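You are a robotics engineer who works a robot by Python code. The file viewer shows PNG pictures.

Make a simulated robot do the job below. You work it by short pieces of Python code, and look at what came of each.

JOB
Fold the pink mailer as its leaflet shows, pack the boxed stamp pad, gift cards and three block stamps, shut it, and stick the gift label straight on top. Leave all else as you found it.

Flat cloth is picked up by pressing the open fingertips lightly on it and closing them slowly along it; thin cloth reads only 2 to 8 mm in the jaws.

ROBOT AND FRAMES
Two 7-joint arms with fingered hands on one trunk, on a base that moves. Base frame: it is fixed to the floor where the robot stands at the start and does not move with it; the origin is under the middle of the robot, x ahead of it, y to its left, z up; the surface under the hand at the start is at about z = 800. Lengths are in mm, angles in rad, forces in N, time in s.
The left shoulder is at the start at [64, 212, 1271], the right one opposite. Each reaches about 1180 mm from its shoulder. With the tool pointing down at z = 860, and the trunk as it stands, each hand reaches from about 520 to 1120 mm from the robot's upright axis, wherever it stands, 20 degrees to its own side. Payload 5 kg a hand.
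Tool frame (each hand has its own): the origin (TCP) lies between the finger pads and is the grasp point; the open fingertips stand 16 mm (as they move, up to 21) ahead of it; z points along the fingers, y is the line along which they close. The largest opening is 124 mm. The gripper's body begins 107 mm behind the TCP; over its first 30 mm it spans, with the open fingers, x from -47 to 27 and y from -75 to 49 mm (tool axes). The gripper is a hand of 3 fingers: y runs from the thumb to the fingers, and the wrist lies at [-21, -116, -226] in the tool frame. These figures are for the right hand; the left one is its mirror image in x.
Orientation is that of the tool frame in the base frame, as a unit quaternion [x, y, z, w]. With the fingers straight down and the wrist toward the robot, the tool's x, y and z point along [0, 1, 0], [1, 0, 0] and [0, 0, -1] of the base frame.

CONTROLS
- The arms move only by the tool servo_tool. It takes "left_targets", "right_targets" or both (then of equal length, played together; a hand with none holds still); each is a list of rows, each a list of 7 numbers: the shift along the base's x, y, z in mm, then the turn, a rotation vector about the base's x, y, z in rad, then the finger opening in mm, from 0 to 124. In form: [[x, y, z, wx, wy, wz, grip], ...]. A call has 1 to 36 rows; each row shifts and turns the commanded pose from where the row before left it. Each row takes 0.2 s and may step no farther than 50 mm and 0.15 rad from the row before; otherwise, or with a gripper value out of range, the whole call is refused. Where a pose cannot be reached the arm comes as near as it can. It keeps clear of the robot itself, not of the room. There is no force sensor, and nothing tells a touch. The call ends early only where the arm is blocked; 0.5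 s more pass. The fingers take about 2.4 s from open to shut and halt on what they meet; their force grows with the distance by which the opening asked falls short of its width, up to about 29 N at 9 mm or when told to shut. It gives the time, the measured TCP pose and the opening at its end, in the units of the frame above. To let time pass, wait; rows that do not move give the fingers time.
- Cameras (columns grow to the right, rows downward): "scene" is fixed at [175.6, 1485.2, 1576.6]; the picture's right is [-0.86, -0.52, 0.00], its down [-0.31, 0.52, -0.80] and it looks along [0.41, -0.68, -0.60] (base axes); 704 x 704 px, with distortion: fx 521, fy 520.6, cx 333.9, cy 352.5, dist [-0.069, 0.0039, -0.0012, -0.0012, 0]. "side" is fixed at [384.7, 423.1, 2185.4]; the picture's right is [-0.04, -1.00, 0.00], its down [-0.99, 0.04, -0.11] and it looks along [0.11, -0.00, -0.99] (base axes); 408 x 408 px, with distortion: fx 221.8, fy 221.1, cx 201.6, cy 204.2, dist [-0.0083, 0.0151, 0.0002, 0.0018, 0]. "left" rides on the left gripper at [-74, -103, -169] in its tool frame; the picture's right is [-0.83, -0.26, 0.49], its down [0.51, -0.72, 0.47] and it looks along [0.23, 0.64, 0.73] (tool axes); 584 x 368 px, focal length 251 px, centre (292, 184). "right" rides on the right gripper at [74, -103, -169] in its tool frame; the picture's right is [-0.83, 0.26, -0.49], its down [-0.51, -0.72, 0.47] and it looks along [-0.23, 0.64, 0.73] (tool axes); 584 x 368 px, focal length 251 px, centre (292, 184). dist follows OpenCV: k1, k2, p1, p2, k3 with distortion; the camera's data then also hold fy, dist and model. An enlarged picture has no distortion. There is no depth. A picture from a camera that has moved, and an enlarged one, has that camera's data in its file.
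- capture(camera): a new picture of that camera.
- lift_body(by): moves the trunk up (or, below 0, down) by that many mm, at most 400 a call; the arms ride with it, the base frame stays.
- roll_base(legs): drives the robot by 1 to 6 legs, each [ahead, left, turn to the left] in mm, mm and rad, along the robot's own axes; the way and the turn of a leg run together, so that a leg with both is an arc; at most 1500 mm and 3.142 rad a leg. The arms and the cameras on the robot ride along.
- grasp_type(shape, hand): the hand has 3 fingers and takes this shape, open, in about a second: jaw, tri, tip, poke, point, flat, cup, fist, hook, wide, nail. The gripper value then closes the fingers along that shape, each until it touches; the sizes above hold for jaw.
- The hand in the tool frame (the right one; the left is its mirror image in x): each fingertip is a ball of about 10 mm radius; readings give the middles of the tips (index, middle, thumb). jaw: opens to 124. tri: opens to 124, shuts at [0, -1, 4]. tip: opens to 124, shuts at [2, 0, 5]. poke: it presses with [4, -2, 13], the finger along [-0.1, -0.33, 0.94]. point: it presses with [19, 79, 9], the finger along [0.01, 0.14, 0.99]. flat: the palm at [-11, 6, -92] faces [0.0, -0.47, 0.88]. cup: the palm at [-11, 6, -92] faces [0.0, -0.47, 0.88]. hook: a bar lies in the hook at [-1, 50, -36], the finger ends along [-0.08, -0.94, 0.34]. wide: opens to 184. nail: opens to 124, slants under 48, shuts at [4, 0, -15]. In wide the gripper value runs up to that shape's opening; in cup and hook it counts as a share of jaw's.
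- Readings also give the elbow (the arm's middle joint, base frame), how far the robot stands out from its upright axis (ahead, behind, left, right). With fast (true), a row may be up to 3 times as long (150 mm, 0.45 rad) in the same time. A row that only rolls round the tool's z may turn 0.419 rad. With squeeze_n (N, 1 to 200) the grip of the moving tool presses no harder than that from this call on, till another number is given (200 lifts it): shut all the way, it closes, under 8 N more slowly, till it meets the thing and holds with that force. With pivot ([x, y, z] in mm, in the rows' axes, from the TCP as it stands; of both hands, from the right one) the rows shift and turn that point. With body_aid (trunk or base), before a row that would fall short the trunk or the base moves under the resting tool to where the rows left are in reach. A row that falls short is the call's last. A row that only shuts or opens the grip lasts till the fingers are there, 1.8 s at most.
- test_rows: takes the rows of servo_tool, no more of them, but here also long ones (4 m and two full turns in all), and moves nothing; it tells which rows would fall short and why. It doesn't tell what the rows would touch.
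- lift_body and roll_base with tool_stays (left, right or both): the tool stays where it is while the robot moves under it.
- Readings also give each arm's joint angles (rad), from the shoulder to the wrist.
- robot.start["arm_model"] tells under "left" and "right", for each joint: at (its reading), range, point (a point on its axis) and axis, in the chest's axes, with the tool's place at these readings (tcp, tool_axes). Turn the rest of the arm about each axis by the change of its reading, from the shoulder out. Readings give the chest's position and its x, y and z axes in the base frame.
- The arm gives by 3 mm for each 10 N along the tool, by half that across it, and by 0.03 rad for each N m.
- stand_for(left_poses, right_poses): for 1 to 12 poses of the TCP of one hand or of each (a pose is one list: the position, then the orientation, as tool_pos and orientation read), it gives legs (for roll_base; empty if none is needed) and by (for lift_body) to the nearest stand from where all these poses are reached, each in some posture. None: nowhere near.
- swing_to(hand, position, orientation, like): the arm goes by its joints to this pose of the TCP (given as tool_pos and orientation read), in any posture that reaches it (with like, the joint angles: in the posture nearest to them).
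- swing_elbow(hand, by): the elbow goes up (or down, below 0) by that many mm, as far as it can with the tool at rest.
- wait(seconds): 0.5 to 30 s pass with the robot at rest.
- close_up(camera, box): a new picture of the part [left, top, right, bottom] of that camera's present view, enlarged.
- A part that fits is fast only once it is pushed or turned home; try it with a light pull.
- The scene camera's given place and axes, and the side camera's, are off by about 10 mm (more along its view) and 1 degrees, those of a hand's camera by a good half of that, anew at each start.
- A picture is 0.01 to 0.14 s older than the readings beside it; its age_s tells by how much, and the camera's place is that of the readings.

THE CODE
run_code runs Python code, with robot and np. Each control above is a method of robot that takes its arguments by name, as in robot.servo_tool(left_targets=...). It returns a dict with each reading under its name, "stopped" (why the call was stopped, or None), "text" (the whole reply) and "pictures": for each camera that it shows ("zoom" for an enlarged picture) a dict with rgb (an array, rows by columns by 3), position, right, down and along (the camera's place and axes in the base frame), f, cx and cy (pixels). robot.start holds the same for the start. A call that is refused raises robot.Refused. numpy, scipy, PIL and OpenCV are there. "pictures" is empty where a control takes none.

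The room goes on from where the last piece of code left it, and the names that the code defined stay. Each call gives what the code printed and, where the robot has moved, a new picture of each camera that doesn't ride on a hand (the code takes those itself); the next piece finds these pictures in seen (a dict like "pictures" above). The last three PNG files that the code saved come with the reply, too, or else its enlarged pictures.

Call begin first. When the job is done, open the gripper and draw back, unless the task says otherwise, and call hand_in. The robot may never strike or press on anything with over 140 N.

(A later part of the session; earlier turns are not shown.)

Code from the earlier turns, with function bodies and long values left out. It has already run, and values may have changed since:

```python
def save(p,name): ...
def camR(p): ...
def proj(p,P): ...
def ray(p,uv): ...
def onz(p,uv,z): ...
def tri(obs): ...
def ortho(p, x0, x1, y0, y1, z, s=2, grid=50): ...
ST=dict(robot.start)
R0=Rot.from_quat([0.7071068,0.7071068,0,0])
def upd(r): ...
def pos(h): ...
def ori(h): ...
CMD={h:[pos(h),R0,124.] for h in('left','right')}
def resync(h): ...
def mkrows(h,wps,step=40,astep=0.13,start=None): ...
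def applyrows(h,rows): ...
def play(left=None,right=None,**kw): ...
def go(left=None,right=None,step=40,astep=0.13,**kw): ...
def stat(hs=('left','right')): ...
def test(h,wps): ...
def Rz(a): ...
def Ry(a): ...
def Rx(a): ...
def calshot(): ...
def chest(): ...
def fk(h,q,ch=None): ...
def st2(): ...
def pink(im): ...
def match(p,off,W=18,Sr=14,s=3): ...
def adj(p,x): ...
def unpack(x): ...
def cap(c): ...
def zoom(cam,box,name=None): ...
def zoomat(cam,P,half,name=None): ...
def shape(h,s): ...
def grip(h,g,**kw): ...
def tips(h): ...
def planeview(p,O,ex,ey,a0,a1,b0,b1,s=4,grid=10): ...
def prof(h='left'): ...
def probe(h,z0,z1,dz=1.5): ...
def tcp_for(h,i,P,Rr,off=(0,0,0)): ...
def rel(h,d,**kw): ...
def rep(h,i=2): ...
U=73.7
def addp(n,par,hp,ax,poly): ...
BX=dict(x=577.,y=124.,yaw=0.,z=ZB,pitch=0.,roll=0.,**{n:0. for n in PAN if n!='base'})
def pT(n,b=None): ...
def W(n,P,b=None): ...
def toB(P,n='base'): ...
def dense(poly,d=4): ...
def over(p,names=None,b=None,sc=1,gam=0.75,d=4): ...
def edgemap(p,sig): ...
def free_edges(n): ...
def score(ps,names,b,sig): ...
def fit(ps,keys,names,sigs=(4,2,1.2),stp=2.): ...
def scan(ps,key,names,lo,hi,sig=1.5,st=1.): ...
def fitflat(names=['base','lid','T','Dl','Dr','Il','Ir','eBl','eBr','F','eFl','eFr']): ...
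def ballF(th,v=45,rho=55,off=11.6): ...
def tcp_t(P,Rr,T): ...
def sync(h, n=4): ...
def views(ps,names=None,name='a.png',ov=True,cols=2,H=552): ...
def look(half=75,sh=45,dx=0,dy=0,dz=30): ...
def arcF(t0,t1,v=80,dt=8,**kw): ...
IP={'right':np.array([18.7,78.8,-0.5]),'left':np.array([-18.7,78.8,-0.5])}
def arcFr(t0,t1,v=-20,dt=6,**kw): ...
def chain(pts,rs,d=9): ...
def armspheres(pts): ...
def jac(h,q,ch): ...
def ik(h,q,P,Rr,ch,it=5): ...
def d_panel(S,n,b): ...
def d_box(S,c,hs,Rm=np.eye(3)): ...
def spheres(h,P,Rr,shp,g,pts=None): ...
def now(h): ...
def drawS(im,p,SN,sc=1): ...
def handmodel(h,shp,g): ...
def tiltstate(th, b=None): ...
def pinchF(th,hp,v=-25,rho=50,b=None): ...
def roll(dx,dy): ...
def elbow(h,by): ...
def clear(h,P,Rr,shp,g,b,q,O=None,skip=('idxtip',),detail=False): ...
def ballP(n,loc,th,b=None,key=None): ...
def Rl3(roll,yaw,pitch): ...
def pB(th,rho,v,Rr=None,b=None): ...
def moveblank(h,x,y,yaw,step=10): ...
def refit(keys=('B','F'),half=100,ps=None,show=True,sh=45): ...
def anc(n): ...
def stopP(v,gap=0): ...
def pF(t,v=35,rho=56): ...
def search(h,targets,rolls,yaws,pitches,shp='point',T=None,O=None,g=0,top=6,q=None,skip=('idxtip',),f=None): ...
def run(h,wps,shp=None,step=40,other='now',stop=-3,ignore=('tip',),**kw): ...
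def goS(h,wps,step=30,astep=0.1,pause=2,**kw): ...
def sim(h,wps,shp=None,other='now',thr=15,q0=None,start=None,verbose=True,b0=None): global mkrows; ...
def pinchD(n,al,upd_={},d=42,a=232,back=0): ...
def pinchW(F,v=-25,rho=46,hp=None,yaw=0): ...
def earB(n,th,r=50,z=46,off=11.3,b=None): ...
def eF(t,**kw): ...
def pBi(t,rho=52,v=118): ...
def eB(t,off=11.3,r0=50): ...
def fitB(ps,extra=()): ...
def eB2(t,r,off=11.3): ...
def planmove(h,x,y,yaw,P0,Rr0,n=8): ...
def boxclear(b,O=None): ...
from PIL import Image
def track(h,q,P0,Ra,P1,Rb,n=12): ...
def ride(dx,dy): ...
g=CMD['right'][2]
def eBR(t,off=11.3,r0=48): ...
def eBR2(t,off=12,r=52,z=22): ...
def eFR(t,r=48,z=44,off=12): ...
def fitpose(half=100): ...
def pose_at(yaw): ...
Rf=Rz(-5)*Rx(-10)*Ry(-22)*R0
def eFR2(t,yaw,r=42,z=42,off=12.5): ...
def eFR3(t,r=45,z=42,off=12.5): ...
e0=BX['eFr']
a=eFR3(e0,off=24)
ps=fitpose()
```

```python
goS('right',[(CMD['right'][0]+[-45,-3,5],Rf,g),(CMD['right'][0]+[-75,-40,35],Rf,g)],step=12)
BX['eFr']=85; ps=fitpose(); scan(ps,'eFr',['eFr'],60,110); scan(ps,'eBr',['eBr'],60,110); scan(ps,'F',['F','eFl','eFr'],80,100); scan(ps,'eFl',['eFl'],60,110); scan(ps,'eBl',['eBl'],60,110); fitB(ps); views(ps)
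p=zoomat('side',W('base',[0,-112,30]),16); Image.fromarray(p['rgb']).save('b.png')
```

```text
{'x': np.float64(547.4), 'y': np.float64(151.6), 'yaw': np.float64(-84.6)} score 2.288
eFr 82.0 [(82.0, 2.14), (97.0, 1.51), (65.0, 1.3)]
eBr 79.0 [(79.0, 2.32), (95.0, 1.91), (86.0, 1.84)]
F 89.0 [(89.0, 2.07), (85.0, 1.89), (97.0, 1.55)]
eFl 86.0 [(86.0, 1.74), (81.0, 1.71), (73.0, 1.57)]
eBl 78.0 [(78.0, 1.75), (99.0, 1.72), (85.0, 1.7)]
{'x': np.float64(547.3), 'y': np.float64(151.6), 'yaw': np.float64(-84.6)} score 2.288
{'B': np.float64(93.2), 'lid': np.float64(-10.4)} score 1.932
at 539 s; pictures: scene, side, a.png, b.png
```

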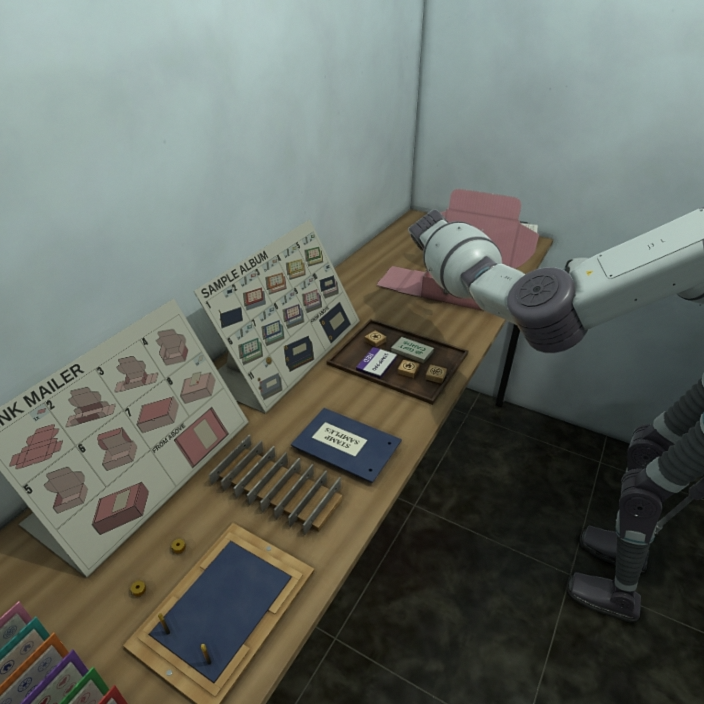

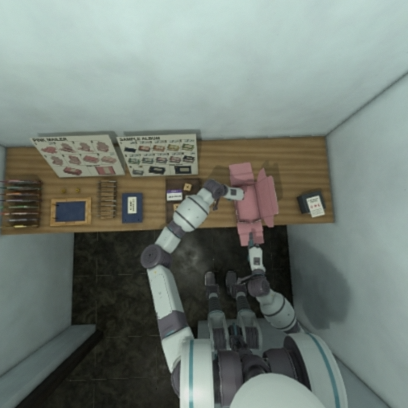

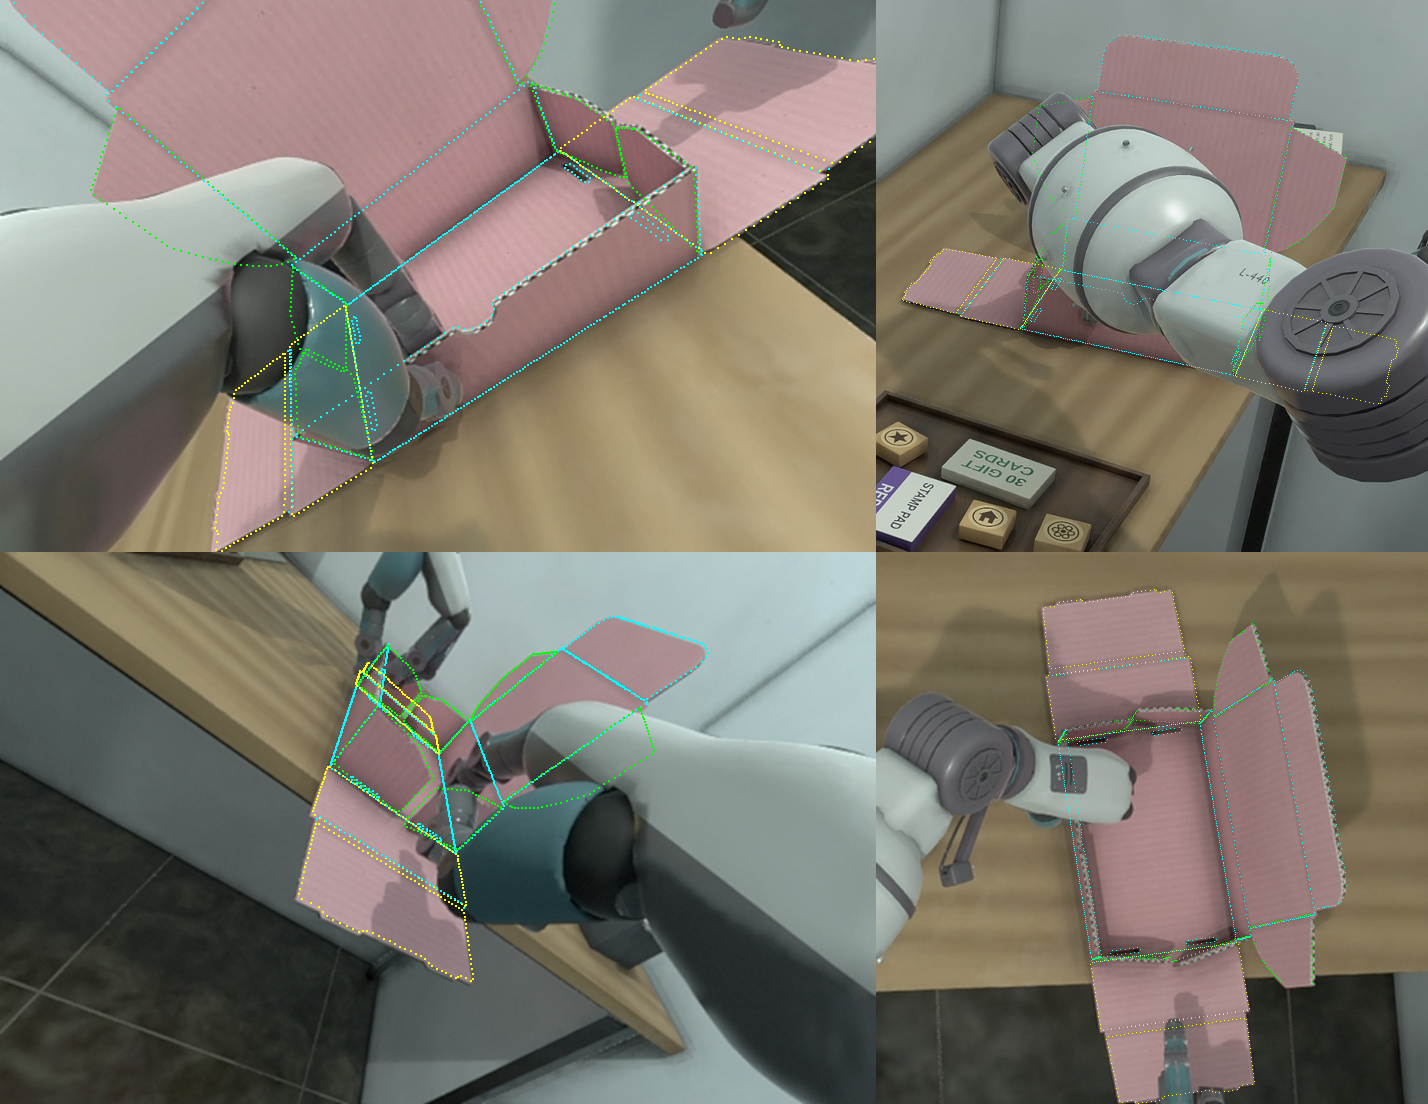

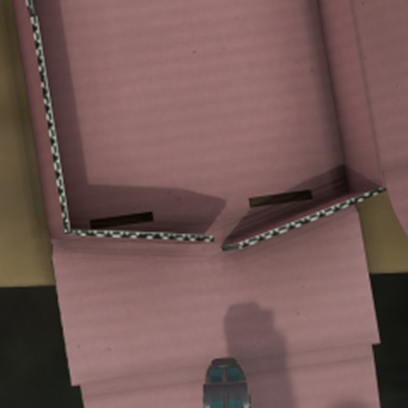

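```python
def ballBin(Bq,v=-70,z=58,off=12): return W('B',[U+z,v,off],{**BX,'B':Bq})
tg=[(ballBin(q),{**BX,'B':q}) for q in (93,84)]+[(ballBin(93,off=30),BX)]
search('right',tg,(-30,-20,-10),(60,75,90),(-10,-25,-40),O=now('left'),top=8)
```

```text
(1.5, -10, 60, -10, 'Dr', 'mid')
(0.0, -20, 60, -10, 'eBr', 'th')
(-2.6, -30, 75, -10, 'eBr', 'thtip')
(-5.1, -10, 75, -40, 'eBr', 'thtip')
(-5.2, -20, 75, -40, 'eBr', 'thtip')
(-5.3, -20, 75, -10, 'Dr', 'mid')
(-5.3, -30, 75, -25, 'Dr', 'mid')
(-5.3, -30, 75, -40, 'eBr', 'thtip')
at 539 s; pictures: none, as the robot has not moved
```

```python
def ballLid(Bq,v=-92,h=22,off=12): return W('lid',[141.7+h,v,off],{**BX,'B':Bq})
tg=[(ballLid(q),{**BX,'B':q}) for q in (93,85)]+[(ballLid(93,off=28),BX)]
search('right',tg,(-30,-15,0,15),(45,60,75),(-10,-25,-40,-55),O=now('left'),top=10)
```

```text
(12.2, -30, 60, -10, 'eBr', 'thtip')
(11.1, -15, 45, -10, 'lid', 'idx')
(10.0, -30, 45, -10, 'eBr', 'thtip')
(9.8, 0, 45, -25, 'lid', 'idx')
(9.0, -15, 45, -25, 'eBr', 'thtip')
(8.8, 15, 45, -40, 'lid', 'idx')
(7.5, 0, 45, -40, 'eBr', 'thtip')
(7.4, -30, 60, -25, 'eBr', 'thtip')
(7.2, 0, 45, -10, 'lid', 'idx')
(6.7, 15, 60, -55, 'eBr', 'thtip')
at 539 s; pictures: none, as the robot has not moved
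```

```python
Rp=Rl3(-25,62,-12)
def pl(q,off=12): return (tcp_t(ballLid(q,v=-95,h=26,off=off),Rp,IP['right']),Rp,g,{'B':q})
a=pl(93,off=32)
w=[(a[0]+[-60,0,0],Rp,g),a,pl(93),pl(85)]
s=sim('right',w); print(test('right',[x[:3] for x in w])[:60]); print(a[0])
```

```text
0 elb [-207    3  906] q [-0.1  0.2 -0.5  2.3 -1.  -1.4  0.6]  
1 elb [-151   16  896] q [-0.   0.1 -0.5  2.2 -0.9 -1.4  0.6]  
2 elb [-154    1  898] q [-0.   0.2 -0.5  2.2 -0.9 -1.4  0.6]  idxtip/lid:2 idxtip/Dr:5 mid/Dr:9 idx/lid:12 idx/Dr:12
3 elb [-155   -8  899] q [-0.   0.2 -0.4  2.2 -0.9 -1.4  0.6]  idxtip/lid:2 idxtip/Dr:5 mid/Dr:11 idx/lid:13 idx/Dr:13
every row is in reach
right fingertips at the last pose, as 
[379.29437018 104.40086538 876.64215286]
at 539 s; pictures: scene, side
```

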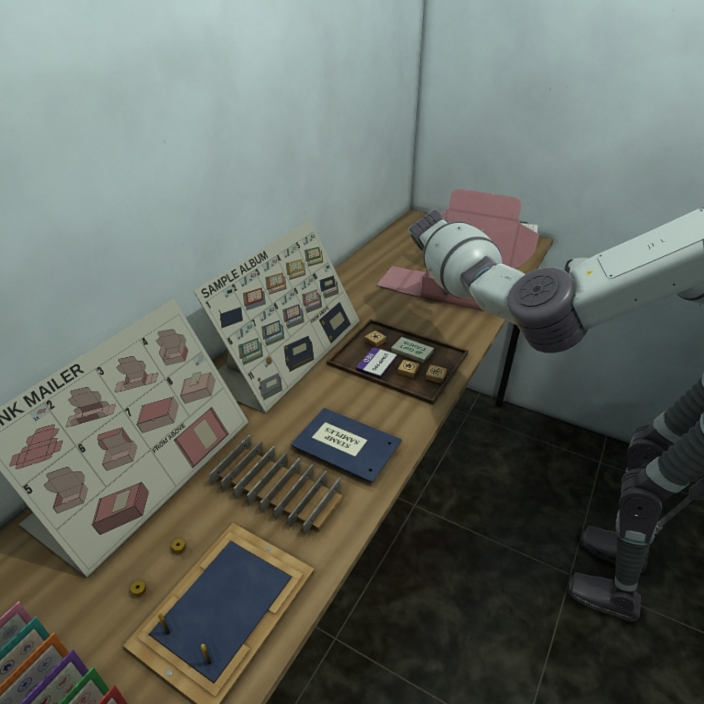

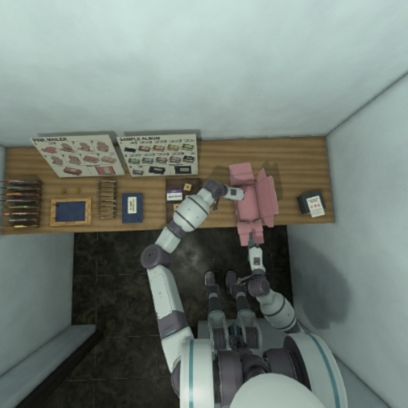

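```python
goS('right',w[:2],step=20); go(right=[pl(93)[:3],pl(85)[:3]],step=4); rep('right',0)
BX['B']=87; ps=look(half=100,dz=50); fitB(ps)
go(right=[a[:3]],step=6); ps=look(half=100,dz=50); fitB(ps); views(ps)
```

```text
[382.4  71.3 874.8] err [-0.3  0.5 -0.1] tip [458.8  68.9 896.9] [19.1, 77.6, 0.8]
{'x': np.float64(546.2), 'y': np.float64(151.7), 'yaw': np.float64(-85.8)} score 1.99
{'B': np.float64(84.4), 'lid': np.float64(-8.6)} score 1.721
{'x': np.float64(546.6), 'y': np.float64(152.8), 'yaw': np.float64(-86.3)} score 2.144
{'B': np.float64(88.5), 'lid': np.float64(-10.3)} score 1.791
at 545 s; pictures: scene, side, a.png
```

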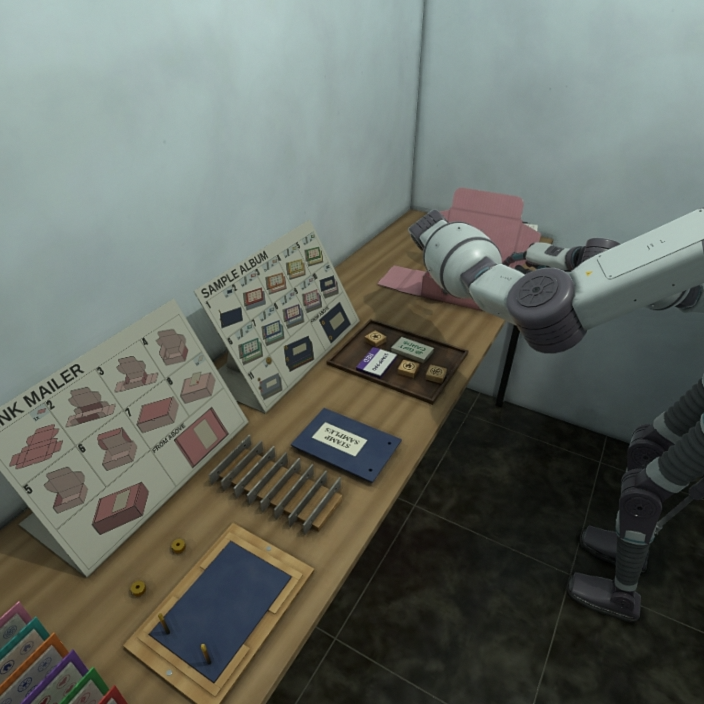

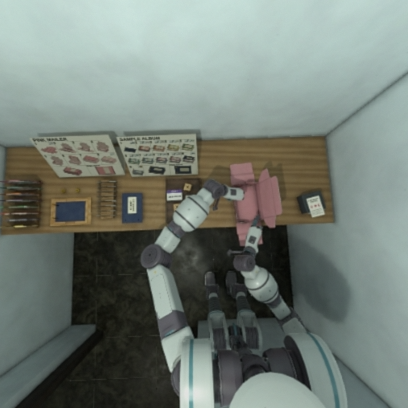

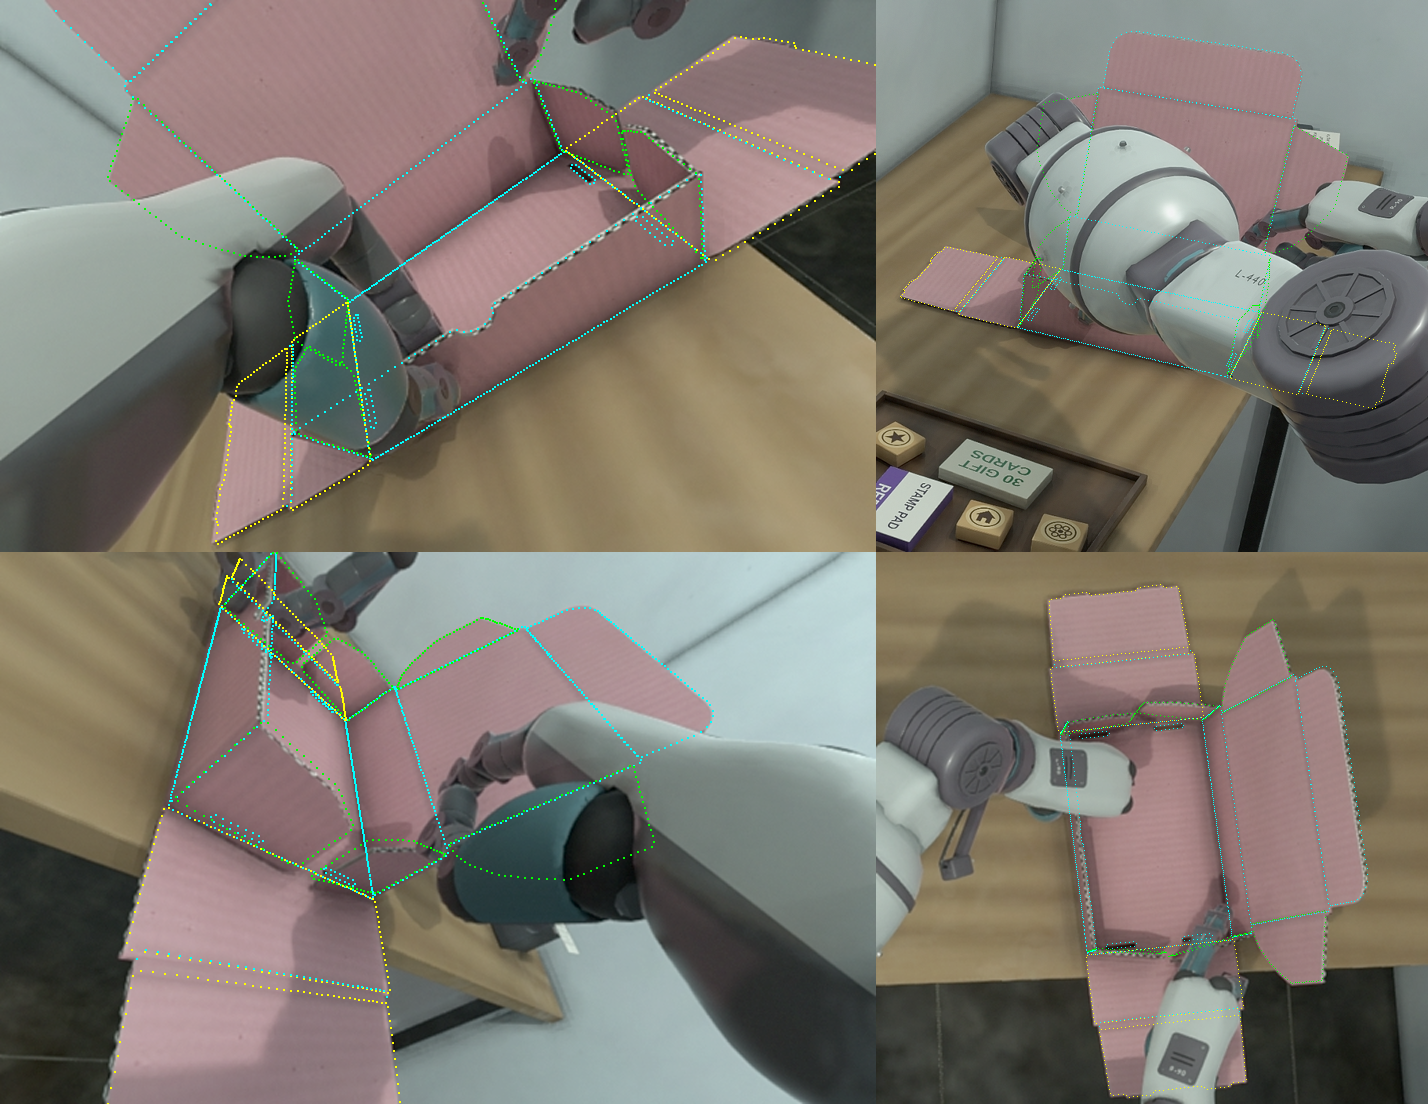

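```python
goS('right',[(a[0]+[-70,0,0],Rp,g)],step=20)
for gp in (0,30,50):
  for u in (-5,5):
    Rh=Rz(BX['yaw']+5)*Ry(0)*R0; P=W('base',[u,50,0]); P[2]=815
    c,e,q=clear('left',P,Rh,'jaw',gp,BX,ST['left_joint angles'],skip=())
    S,N=spheres('left',P,Rh,'jaw',gp)
    print(gp,u,{n:(round(float(d_panel(S,n,BX).min())),str(N[d_panel(S,n,BX).argmin()])) for n in ('F','B','lid','eFl','eBl')},e<0.01)
```

```text
0 -5 {'F': (25, 'th'), 'B': (28, 'mid'), 'lid': (29, 'mid'), 'eFl': (41, 'midtip'), 'eBl': (39, 'mid')} True
0 5 {'F': (35, 'th'), 'B': (18, 'mid'), 'lid': (19, 'mid'), 'eFl': (43, 'midtip'), 'eBl': (37, 'mid')} True
30 -5 {'F': (20, 'th'), 'B': (19, 'mid'), 'lid': (21, 'mid'), 'eFl': (43, 'midtip'), 'eBl': (36, 'mid')} True
30 5 {'F': (29, 'th'), 'B': (9, 'mid'), 'lid': (11, 'mid'), 'eFl': (48, 'midtip'), 'eBl': (34, 'mid')} True
50 -5 {'F': (16, 'th'), 'B': (13, 'mid'), 'lid': (16, 'mid'), 'eFl': (47, 'midtip'), 'eBl': (34, 'mid')} True
50 5 {'F': (26, 'th'), 'B': (3, 'mid'), 'lid': (6, 'mid'), 'eFl': (53, 'midtip'), 'eBl': (32, 'mid')} True
at 546 s; pictures: scene, side
```

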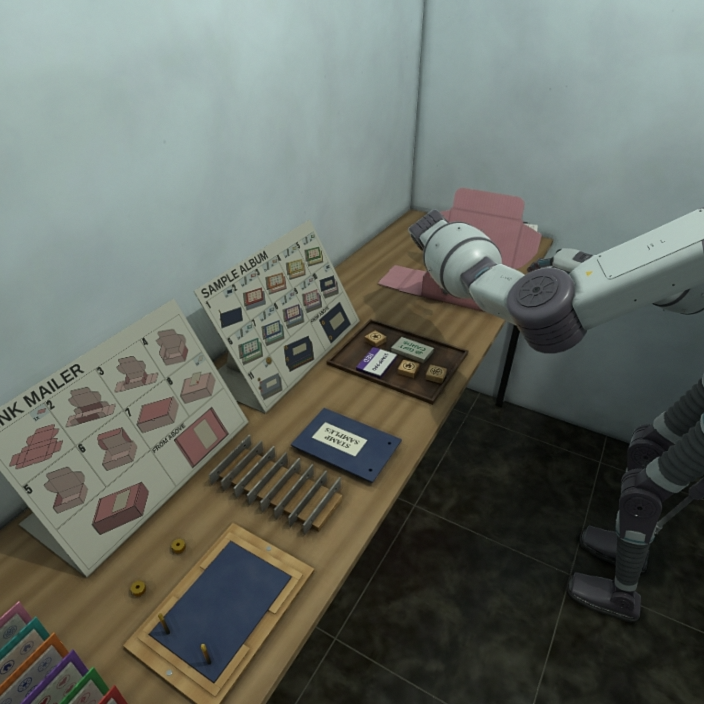

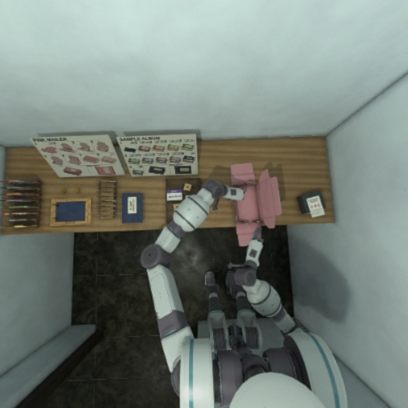

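```python
grip('left',30,squeeze_n=200)
Rh=Rz(BX['yaw']+3)*Ry(0)*R0; P=W('base',[-5,45,0])
c=CMD['left'][0].copy()
w=[(np.r_[c[:2],908],CMD['left'][1],30),(np.r_[P[:2],908],Rh,30),(np.r_[P[:2],828],Rh,30)]
s=sim('left',w); print(test('left',w)[:40])
goS('left',w,step=20); print(tips('left').round(1))
for z in (822,819,816,814):
    go(left=[(np.r_[P[:2],z],Rh,30)]); print(z,pos('left').round(1),tips('left')[:,2].round(1),ST['left_finger_gap'])
ps=fitpose(); scan(ps,'F',['F','eFl','eFr'],80,100); fitB(ps); views(ps)
```

```text
0 elb [ 269  663 1122] q [ 1.1  0.4 -1.1  1.4  1.5 -1.1 -0.9]  thtip/F:11 idxtip/F:14
1 elb [ 299  604 1134] q [ 1.2  0.3 -1.2  1.3  1.4 -1.1 -0.6]  
2 elb [ 284  586 1103] q [ 1.1  0.3 -1.2  1.2  1.4 -1.  -0.8]  idxtip/base:11 midtip/base:11 idxtip/table:12 midtip/table:12 thtip/base:13 thtip/table:14
every row is in reach
left fingertips at
[[586.2 135.5 822.6]
 [610.1 138.4 822.2]
 [588.3 185.9 823.9]]
822 [590.4 162.  822.5] [817.7 817.3 819. ] 29.0
819 [591.4 162.7 820.7] [815.9 815.5 817.2] 29.2
816 [591.3 162.3 820.2] [815.4 815.  817.3] 31.2
814 [591.4 159.5 818.2] [814.1 814.1 816.3] 29.7
{'x': np.float64(545.7), 'y': np.float64(152.9), 'yaw': np.float64(-87.3)} score 1.968
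F 89.0 [(89.0, 2.02), (85.0, 1.65), (96.0, 1.59)]
{'x': np.float64(545.7), 'y': np.float64(152.9), 'yaw': np.float64(-87.3)} score 1.968
{'B': np.float64(89.6), 'lid': np.float64(-10.8)} score 1.622
at 554 s; pictures: scene, side, a.png
```

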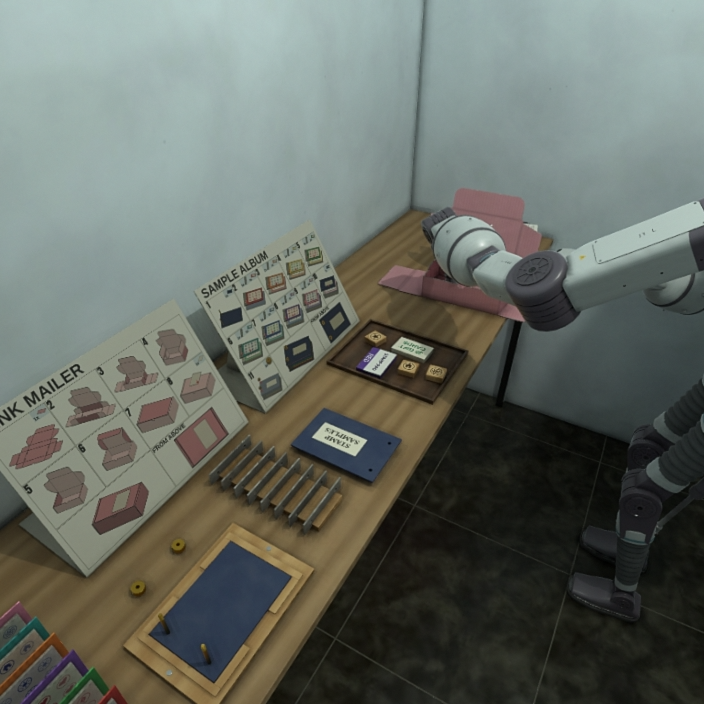

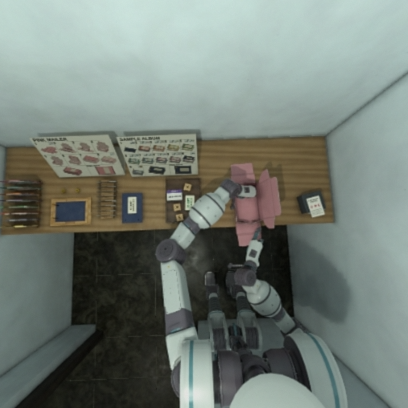

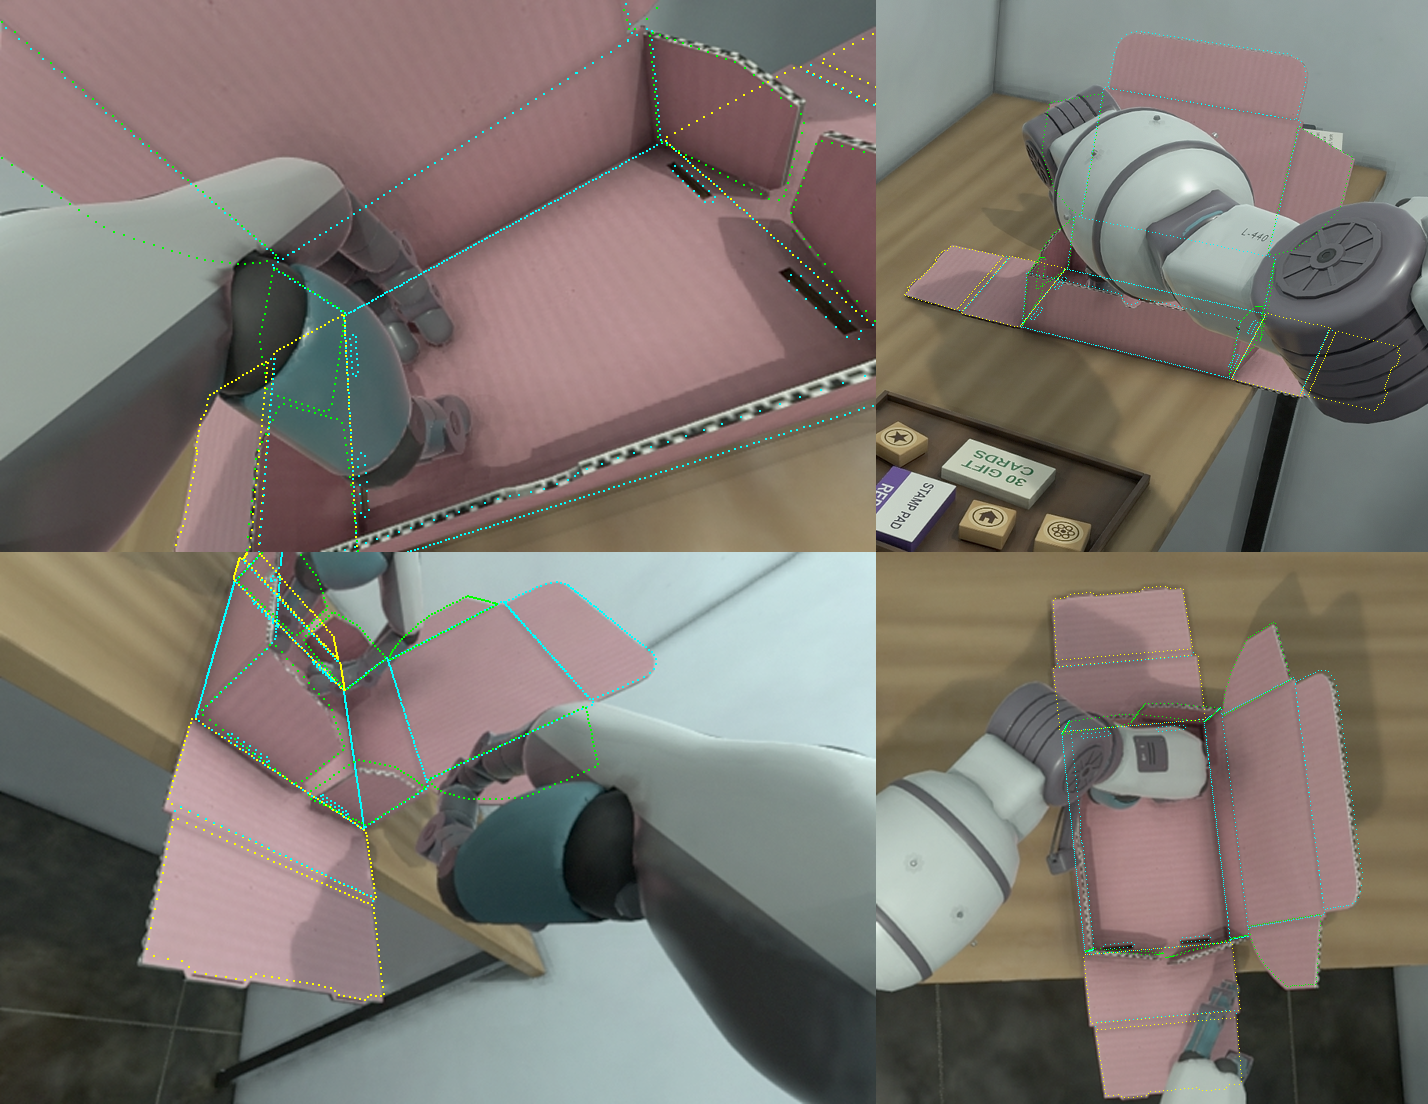

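```python
def wz(w,z,u=0,side='r'):
    s=-1 if side=='r' else 1
    return W('base',[u,s*(115+w),z])
def Sang(w,z,r=11.6):
    d=np.hypot(w,z); return max(0,np.degrees(np.arctan2(z,w)+np.arcsin(min(1,r/d))))
def liftpath(yaw,pitch,u=0,roll=0):
    Rr=Rl3(roll,yaw,pitch)
    L=[(175,10),(170,-28),(122,-28),(120,-12),(112,5),(105,15),(92,30),(80,40),(65,49),(50,55),(30,59),(11.6,60)]
    return [(tcp_t(wz(w,z,u),Rr,IP['right']),Rr,g,{'Sr':Sang(w,z) if i>2 else 0}) for i,(w,z) in enumerate(L)]
for yaw,pitch in ((90,-48),(110,-48),(125,-45)):
    print(yaw,pitch); w=liftpath(yaw,pitch); s=sim('right',[(w[0][0]+[0,0,50],w[0][1],g)]+w)
```

```text
90 -48
0 elb [-280 -243 1044] q [-0.4  0.7 -0.7  2.1 -1.6 -0.9  1.9]  
1 elb [-272 -228 1028] q [-0.4  0.7 -0.7  2.  -1.7 -0.9  2. ]  
2 elb [-263 -215 1012] q [-0.3  0.7 -0.8  1.9 -1.8 -0.9  2.1]  
3 elb [-240 -205  996] q [-0.3  0.6 -0.7  1.9 -1.7 -0.9  2.1]  idx/Ir:5 idxtip/Ir:12
4 elb [-243 -209 1000] q [-0.3  0.7 -0.7  1.9 -1.7 -0.9  2. ]  idx/Ir:-9 idxtip/Ir:-4
5 elb [-242 -212 1002] q [-0.3  0.7 -0.7  2.  -1.6 -0.8  2. ]  idx/Ir:-10 idxtip/Ir:-4
6 elb [-240 -213 1002] q [-0.3  0.7 -0.7  2.  -1.6 -0.8  1.9]  idx/Ir:-7 idxtip/Ir:-3
7 elb [-236 -214 1001] q [-0.3  0.7 -0.7  2.  -1.5 -0.8  1.9]  idx/Ir:-3 idxtip/Ir:-2 idxtip/Mr:12
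8 elb [-231 -213  999] q [-0.2  0.7 -0.7  2.  -1.5 -0.8  1.9]  idx/Ir:-0 idxtip/Ir:-0 idxtip/Mr:6 idxtip/Sr:12
9 elb [-223 -211  995] q [-0.2  0.7 -0.7  2.  -1.5 -0.8  1.8]  idxtip/Ir:-0 idxtip/Mr:1 idx/Ir:3 idxtip/Sr:5
10 elb [-214 -209  990] q [-0.2  0.7 -0.7  2.  -1.4 -0.8  1.8]  idxtip/Mr:-0 idxtip/Ir:-0 idxtip/Sr:1 idx/Ir:6 idx/Mr:12
11 elb [-202 -205  984] q [-0.2  0.6 -0.6  2.  -1.4 -0.7  1.8]  idxtip/Sr:-0 idxtip/Mr:0 idxtip/Ir:2 idx/Ir:10 idxtip/eBr:11 idx/Mr:12 idx/Sr:14 idxtip/eFr:14
12 elb [-189 -200  978] q [-0.1  0.6 -0.6  2.  -1.3 -0.7  1.7]  idxtip/eBr:-0 idxtip/Sr:-0 idxtip/eFr:1 idxtip/Mr:2 idxtip/Ir:7 idx/eBr:13 idx/Mr:14 idx/Ir:14 idx/Sr:14
110 -48
0 elb [-244 -306 1097] q [-0.4  0.9 -0.6  2.1 -1.9 -0.6  2.3]  arm/rwall:16
1 elb [-235 -291 1074] q [-0.3  0.9 -0.7  2.  -2.  -0.7  2.4]  arm/rwall:19
2 elb [-224 -277 1054] q [-0.3  0.8 -0.7  1.9 -2.  -0.7  2.5]  
3 elb [-203 -268 1037] q [-0.2  0.8 -0.7  1.8 -2.  -0.6  2.5]  idx/Ir:4 idxtip/Ir:12
4 elb [-207 -272 1042] q [-0.2  0.8 -0.7  1.9 -2.  -0.6  2.4]  idx/Ir:-10 idxtip/Ir:-4 mid/Ir:8
5 elb [-208 -275 1046] q [-0.2  0.8 -0.7  1.9 -1.9 -0.6  2.4]  idx/Ir:-10 idxtip/Ir:-4 mid/Ir:7
6 elb [-208 -275 1046] q [-0.2  0.8 -0.6  1.9 -1.9 -0.5  2.4]  idx/Ir:-9 idxtip/Ir:-3 mid/Ir:7
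7 elb [-207 -275 1046] q [-0.2  0.8 -0.6  2.  -1.9 -0.5  2.3]  idx/Ir:-4 idxtip/Ir:-2 mid/Ir:9 idxtip/Mr:12
8 elb [-205 -273 1043] q [-0.2  0.8 -0.6  2.  -1.8 -0.5  2.3]  idx/Ir:-1 idxtip/Ir:-1 idxtip/Mr:6 idxtip/Sr:12 mid/Ir:15
9 elb [-201 -269 1038] q [-0.2  0.8 -0.6  2.  -1.8 -0.4  2.3]  idxtip/Ir:-0 idxtip/Mr:1 idx/Ir:2 idxtip/Sr:5 idx/Mr:14
10 elb [-196 -265 1032] q [-0.2  0.8 -0.5  2.  -1.7 -0.4  2.2]  idxtip/Mr:-0 idxtip/Ir:0 idxtip/Sr:1 idx/Ir:5 idx/Mr:11
11 elb [-187 -258 1023] q [-0.2  0.8 -0.5  2.  -1.7 -0.4  2.2]  idxtip/Sr:-0 idxtip/Mr:0 idxtip/Ir:2 idx/Ir:9 idx/Mr:10 idxtip/eBr:11 idx/Sr:12 idxtip/eFr:14
12 elb [-177 -251 1015] q [-0.1  0.8 -0.5  2.  -1.7 -0.3  2.2]  idxtip/eBr:-0 idxtip/Sr:-0 idxtip/eFr:1 idxtip/Mr:2 idxtip/Ir:7 idx/eBr:11 idx/Mr:12 idx/Ir:12 idx/Sr:13
125 -45
0 elb [-189 -349 1140] q [-0.3  1.1 -0.6  2.1 -2.1 -0.5  2.7]  arm/rwall:-27
1 elb [-181 -334 1112] q [-0.2  1.  -0.7  2.  -2.2 -0.5  2.7]  arm/rwall:-24
2 elb [-172 -320 1089] q [-0.2  1.  -0.8  1.9 -2.3 -0.5  2.8]  arm/rwall:-8
3 elb [-147 -312 1075] q [-0.1  1.  -0.8  1.8 -2.3 -0.5  2.9]  idx/Ir:-0 arm/rwall:4 mid/Ir:10 idxtip/Ir:11
4 elb [-150 -317 1082] q [-0.1  1.  -0.8  1.9 -2.3 -0.5  2.8]  idx/Ir:-10 idxtip/Ir:-5 mid/Ir:-1 arm/rwall:5 thtip/Ir:14
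5 elb [-150 -321 1087] q [-0.1  1.  -0.8  1.9 -2.2 -0.4  2.8]  idx/Ir:-11 idxtip/Ir:-4 mid/Ir:-3 arm/rwall:1 thtip/Ir:13
6 elb [-149 -323 1089] q [-0.1  1.  -0.7  1.9 -2.2 -0.4  2.8]  idx/Ir:-11 mid/Ir:-5 idxtip/Ir:-4 arm/rwall:-1 thtip/Ir:14
7 elb [-145 -325 1091] q [-0.1  1.  -0.7  1.9 -2.2 -0.4  2.8]  idx/Ir:-10 mid/Ir:-4 arm/rwall:-3 idxtip/Ir:-3 idxtip/Mr:12
8 elb [-141 -325 1091] q [-0.1  1.  -0.7  1.9 -2.2 -0.4  2.8]  idx/Ir:-3 arm/rwall:-3 idxtip/Ir:-2 mid/Ir:1 idxtip/Mr:6 idxtip/Sr:12
9 elb [-135 -324 1089] q [-0.   1.  -0.7  2.  -2.2 -0.3  2.8]  arm/rwall:-3 idx/Ir:-0 idxtip/Ir:-0 idxtip/Mr:1 idxtip/Sr:5 mid/Ir:8 idx/Mr:12
10 elb [-127 -323 1086] q [-0.   1.  -0.7  1.9 -2.2 -0.3  2.8]  arm/rwall:-1 idxtip/Mr:-0 idxtip/Ir:0 idxtip/Sr:1 idx/Ir:3 idx/Mr:8 idx/Sr:13
11 elb [-114 -320 1082] q [ 0.   1.  -0.7  1.9 -2.2 -0.3  2.8]  idxtip/Sr:-0 idxtip/Mr:0 arm/rwall:1 idxtip/Ir:2 idx/Ir:6 idx/Mr:7 idx/Sr:10 idxtip/eBr:11 idxtip/eFr:14
12 elb [-101 -317 1077] q [ 0.1  1.  -0.7  1.9 -2.2 -0.3  2.9]  idxtip/eBr:-0 idxtip/Sr:-0 idxtip/eFr:1 idxtip/Mr:2 arm/rwall:4 idxtip/Ir:7 idx/eBr:9 idx/Mr:10 idx/Ir:10
at 554 s; pictures: none, as the robot has not moved
```

```python
def onI(S,M,I,d=45,off=12.5,u=0,side='r'):
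    s=-1 if side=='r' else 1
    return W('I'+side,[u,s*(190.5+d),-off],{**BX,'S'+side:S,'M'+side:M,'I'+side:I})
def rp(S,M,I,pitch,d=45,off=12.5):
    Rr=Rl3(0,90,pitch); return (tcp_t(onI(S,M,I,d,off),Rr,IP['right']),Rr,g,{'Sr':S,'Mr':M,'Ir':I})
Rr=Rl3(0,90,-46)
c=CMD['right'][0].copy()
pre=[(tcp_t(wz(w_,z_),Rr,IP['right']),Rr,g) for w_,z_ in ((150,75),(178,30),(172,-30),(122,-30))]
lift=[rp(0,0,0,-46,off=24),rp(8,3,3,-46,off=20),rp(16,6,6,-46,off=16),rp(25,10,10,-46,off=13),rp(35,13,13,-45),rp(50,14,14,-43),rp(65,14,14,-40),rp(80,14,14,-37),rp(91,14,14,-34)]
over=[rp(91,25,23,-30),rp(91,36,32,-24),rp(91,52,35,-16),rp(91,68,35,-8)]
s=sim('right',pre+lift+over)
print(test('right',pre+[x[:3] for x in lift])[:80])
```

```text
0 elb [-278 -238 1039] q [-0.4  0.7 -0.7  2.2 -1.5 -0.8  1.8]  
1 elb [-286 -232 1038] q [-0.4  0.7 -0.7  2.1 -1.6 -0.9  1.9]  
2 elb [-272 -213 1015] q [-0.3  0.7 -0.7  1.9 -1.7 -0.9  2.1]  
3 elb [-249 -202  997] q [-0.3  0.6 -0.7  1.9 -1.6 -0.8  2. ]  idx/Ir:6 idxtip/Ir:13
4 elb [-249 -203  998] q [-0.3  0.6 -0.7  1.9 -1.6 -0.8  2. ]  idx/Ir:-0 idxtip/Ir:7
5 elb [-256 -211 1007] q [-0.3  0.7 -0.7  2.  -1.6 -0.8  1.9]  idx/Ir:0 idxtip/Ir:5
6 elb [-259 -217 1013] q [-0.3  0.7 -0.7  2.1 -1.5 -0.8  1.9]  idx/Ir:2 idxtip/Ir:3
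7 elb [-257 -221 1015] q [-0.3  0.7 -0.6  2.1 -1.5 -0.8  1.8]  idxtip/Ir:1 idx/Ir:3
8 elb [-249 -224 1014] q [-0.3  0.7 -0.6  2.2 -1.3 -0.8  1.7]  idxtip/Ir:1 idx/Ir:6
9 elb [-230 -228 1010] q [-0.3  0.7 -0.6  2.2 -1.2 -0.8  1.5]  idxtip/Ir:0 idx/Ir:10
10 elb [-199 -234 1005] q [-0.2  0.7 -0.6  2.3 -1.  -0.8  1.4]  idxtip/Ir:0 idx/Ir:13
11 elb [-163 -236 1000] q [-0.1  0.7 -0.6  2.3 -0.8 -0.9  1.3]  idxtip/Ir:0
12 elb [-133 -238  997] q [ 0.   0.7 -0.6  2.3 -0.6 -0.9  1.2]  idxtip/Ir:1
13 elb [-108 -239  997] q [ 0.1  0.7 -0.7  2.3 -0.5 -1.   1.1]  idxtip/Ir:1
14 elb [ -79 -240  999] q [ 0.2  0.7 -0.7  2.3 -0.3 -1.1  1. ]  idxtip/Ir:1
15 elb [ -46 -240 1003] q [ 0.2  0.7 -0.7  2.2 -0.1 -1.2  1. ]  idxtip/Ir:1
16 elb [ -18 -237 1005] q [ 0.3  0.7 -0.7  2.2  0.1 -1.3  0.9]  idxtip/Ir:1
every row is in reach
right fingertips at the last pose, as now bent (base frame
at 554 s; pictures: scene, side
```

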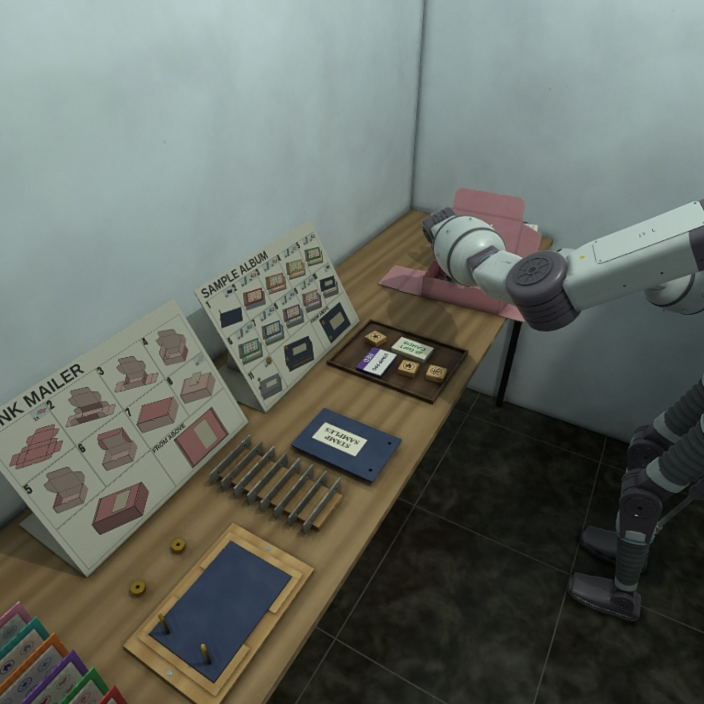

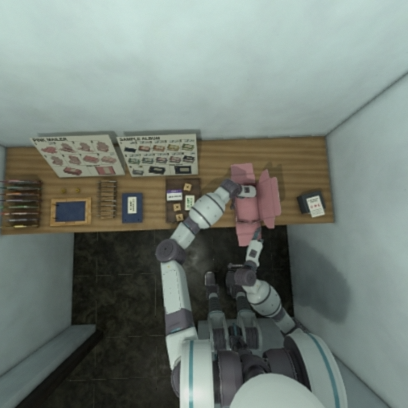

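```python
goS('right',pre[:3],step=25); rep('right',0); stat(); print(ST['right_elbow'])
goS('right',pre[3:],step=15); rep('right',0)
ps=fitpose(); views(ps)
```

```text
[205.6 118.1 715.4] err [2.6 0.2 0.3] tip [261.4 139.8 771.9] [19.0, 78.0, 0.2]
left t 558.8 pos [591.5 161.4 818.1] err [0.3 0.7 4.1] aerr [ 0.004  0.    -0.001] gap 31.0 q [1.094, 0.267, -1.196, 1.187, 1.372, -0.993, -0.773]
right t 558.8 pos [208.2 118.3 715.7] err [2.6 0.2 0.3] aerr [ 0.    -0.004 -0.001] gap 118.9 q [-0.347, 0.661, -0.731, 1.922, -1.723, -0.883, 2.066]
[-269.7, -211.9, 1015.3]
[255.5 120.5 715.4] err [0.7 1.2 0.4] tip [309.5 143.3 771.8] [19.0, 78.0, 0.2]
{'x': np.float64(545.8), 'y': np.float64(152.8), 'yaw': np.float64(-87.2)} score 2.117
Traceback (most recent call last):
  File "code124", line 3, in <module>
    ps=fitpose(); views(ps)
                  ~~~~~^^^^
  File "code33", line 9, in views
    ims.append(over(p,names if ov else [],sc=sc)[:H])
               ~~~~^^^^^^^^^^^^^^^^^^^^^^^^^^^^^
TypeError: 'list' object is not callable
at 561 s; pictures: scene, side, 1123_zoom.png, 1126_zoom.png
```

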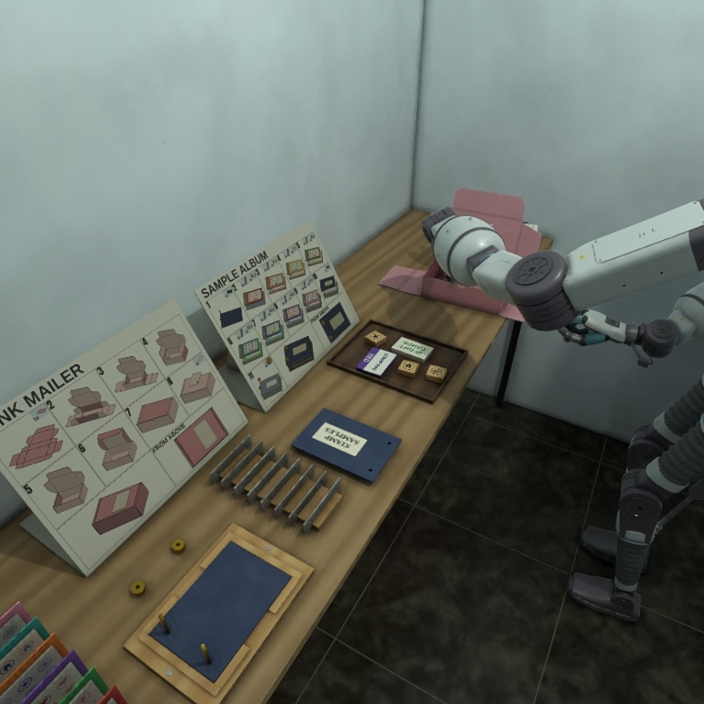

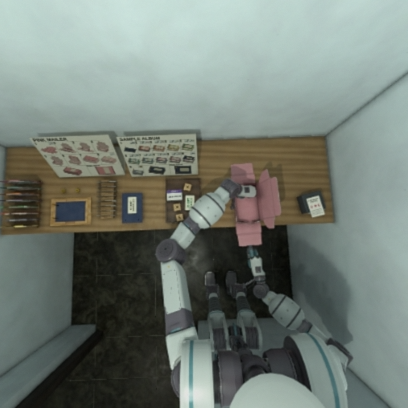

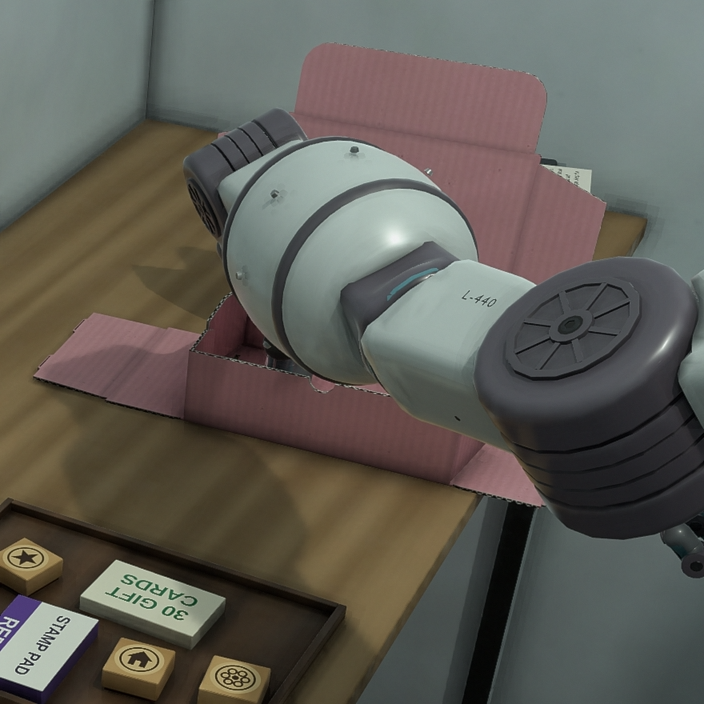

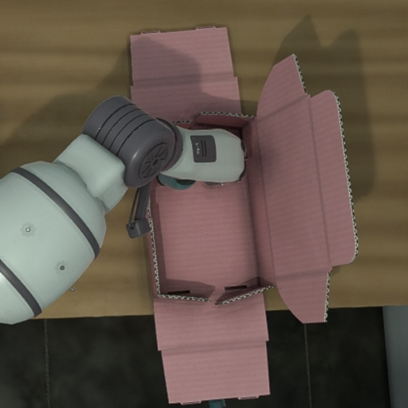

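```python
import linecache,re,ast
ovr=over
srcs={k:''.join(v[2]) for k,v in linecache.cache.items() if k.startswith('code') and len(v)>2}
def restore(name):
    last=None
    for k in sorted(srcs,key=lambda s:int(re.sub(r'\D','',s) or 0)):
        try: t=ast.parse(srcs[k])
        except Exception: continue
        for n in t.body:
            if isinstance(n,ast.FunctionDef) and n.name==name: last=(k,ast.get_source_segment(srcs[k],n))
    return last
r=restore('over'); print(len(srcs),r)
if r: exec(r[1],globals())
print([n for n in ('lift','pre','rp','pl','wz','a','c','w','s') if restore(n)])
views(ps)
```

```text
126 ('code23', "def over(p,names=None,b=None,sc=1,gam=0.75,d=4):\n    im=(255*(p['rgb']/255.)**gam).astype(np.uint8)\n    if sc!=1: im=cv2.resize(im,None,fx=sc,fy=sc,interpolation=cv2.INTER_CUBIC)\n    im=np.ascontiguousarray(im)\n    L=[(n,PAN[n]['poly']) for n in (names if names is not None else PAN)]+([('base',s) for s in SLOTS] if names is None or 'base' in names else [])\n    for n,poly in L:\n        P=W(n,dense(poly,d),b); P=P[(P-p['position'])@p['along']>20]\n        if not len(P): continue\n        col=(0,255,0) if n[0] in'eD' else (255,255,0) if n[0] in 'SI' else (0,255,255)\n        for u,v in proj(p,P)*sc:\n            if 0<=u<im.shape[1] and 0<=v<im.shape[0]: im[int(v):int(v)+1+(sc>1.4),int(u):int(u)+1+(sc>1.4)]=col\n    return im")
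['rp', 'pl', 'wz']
at 561 s; pictures: a.png
```

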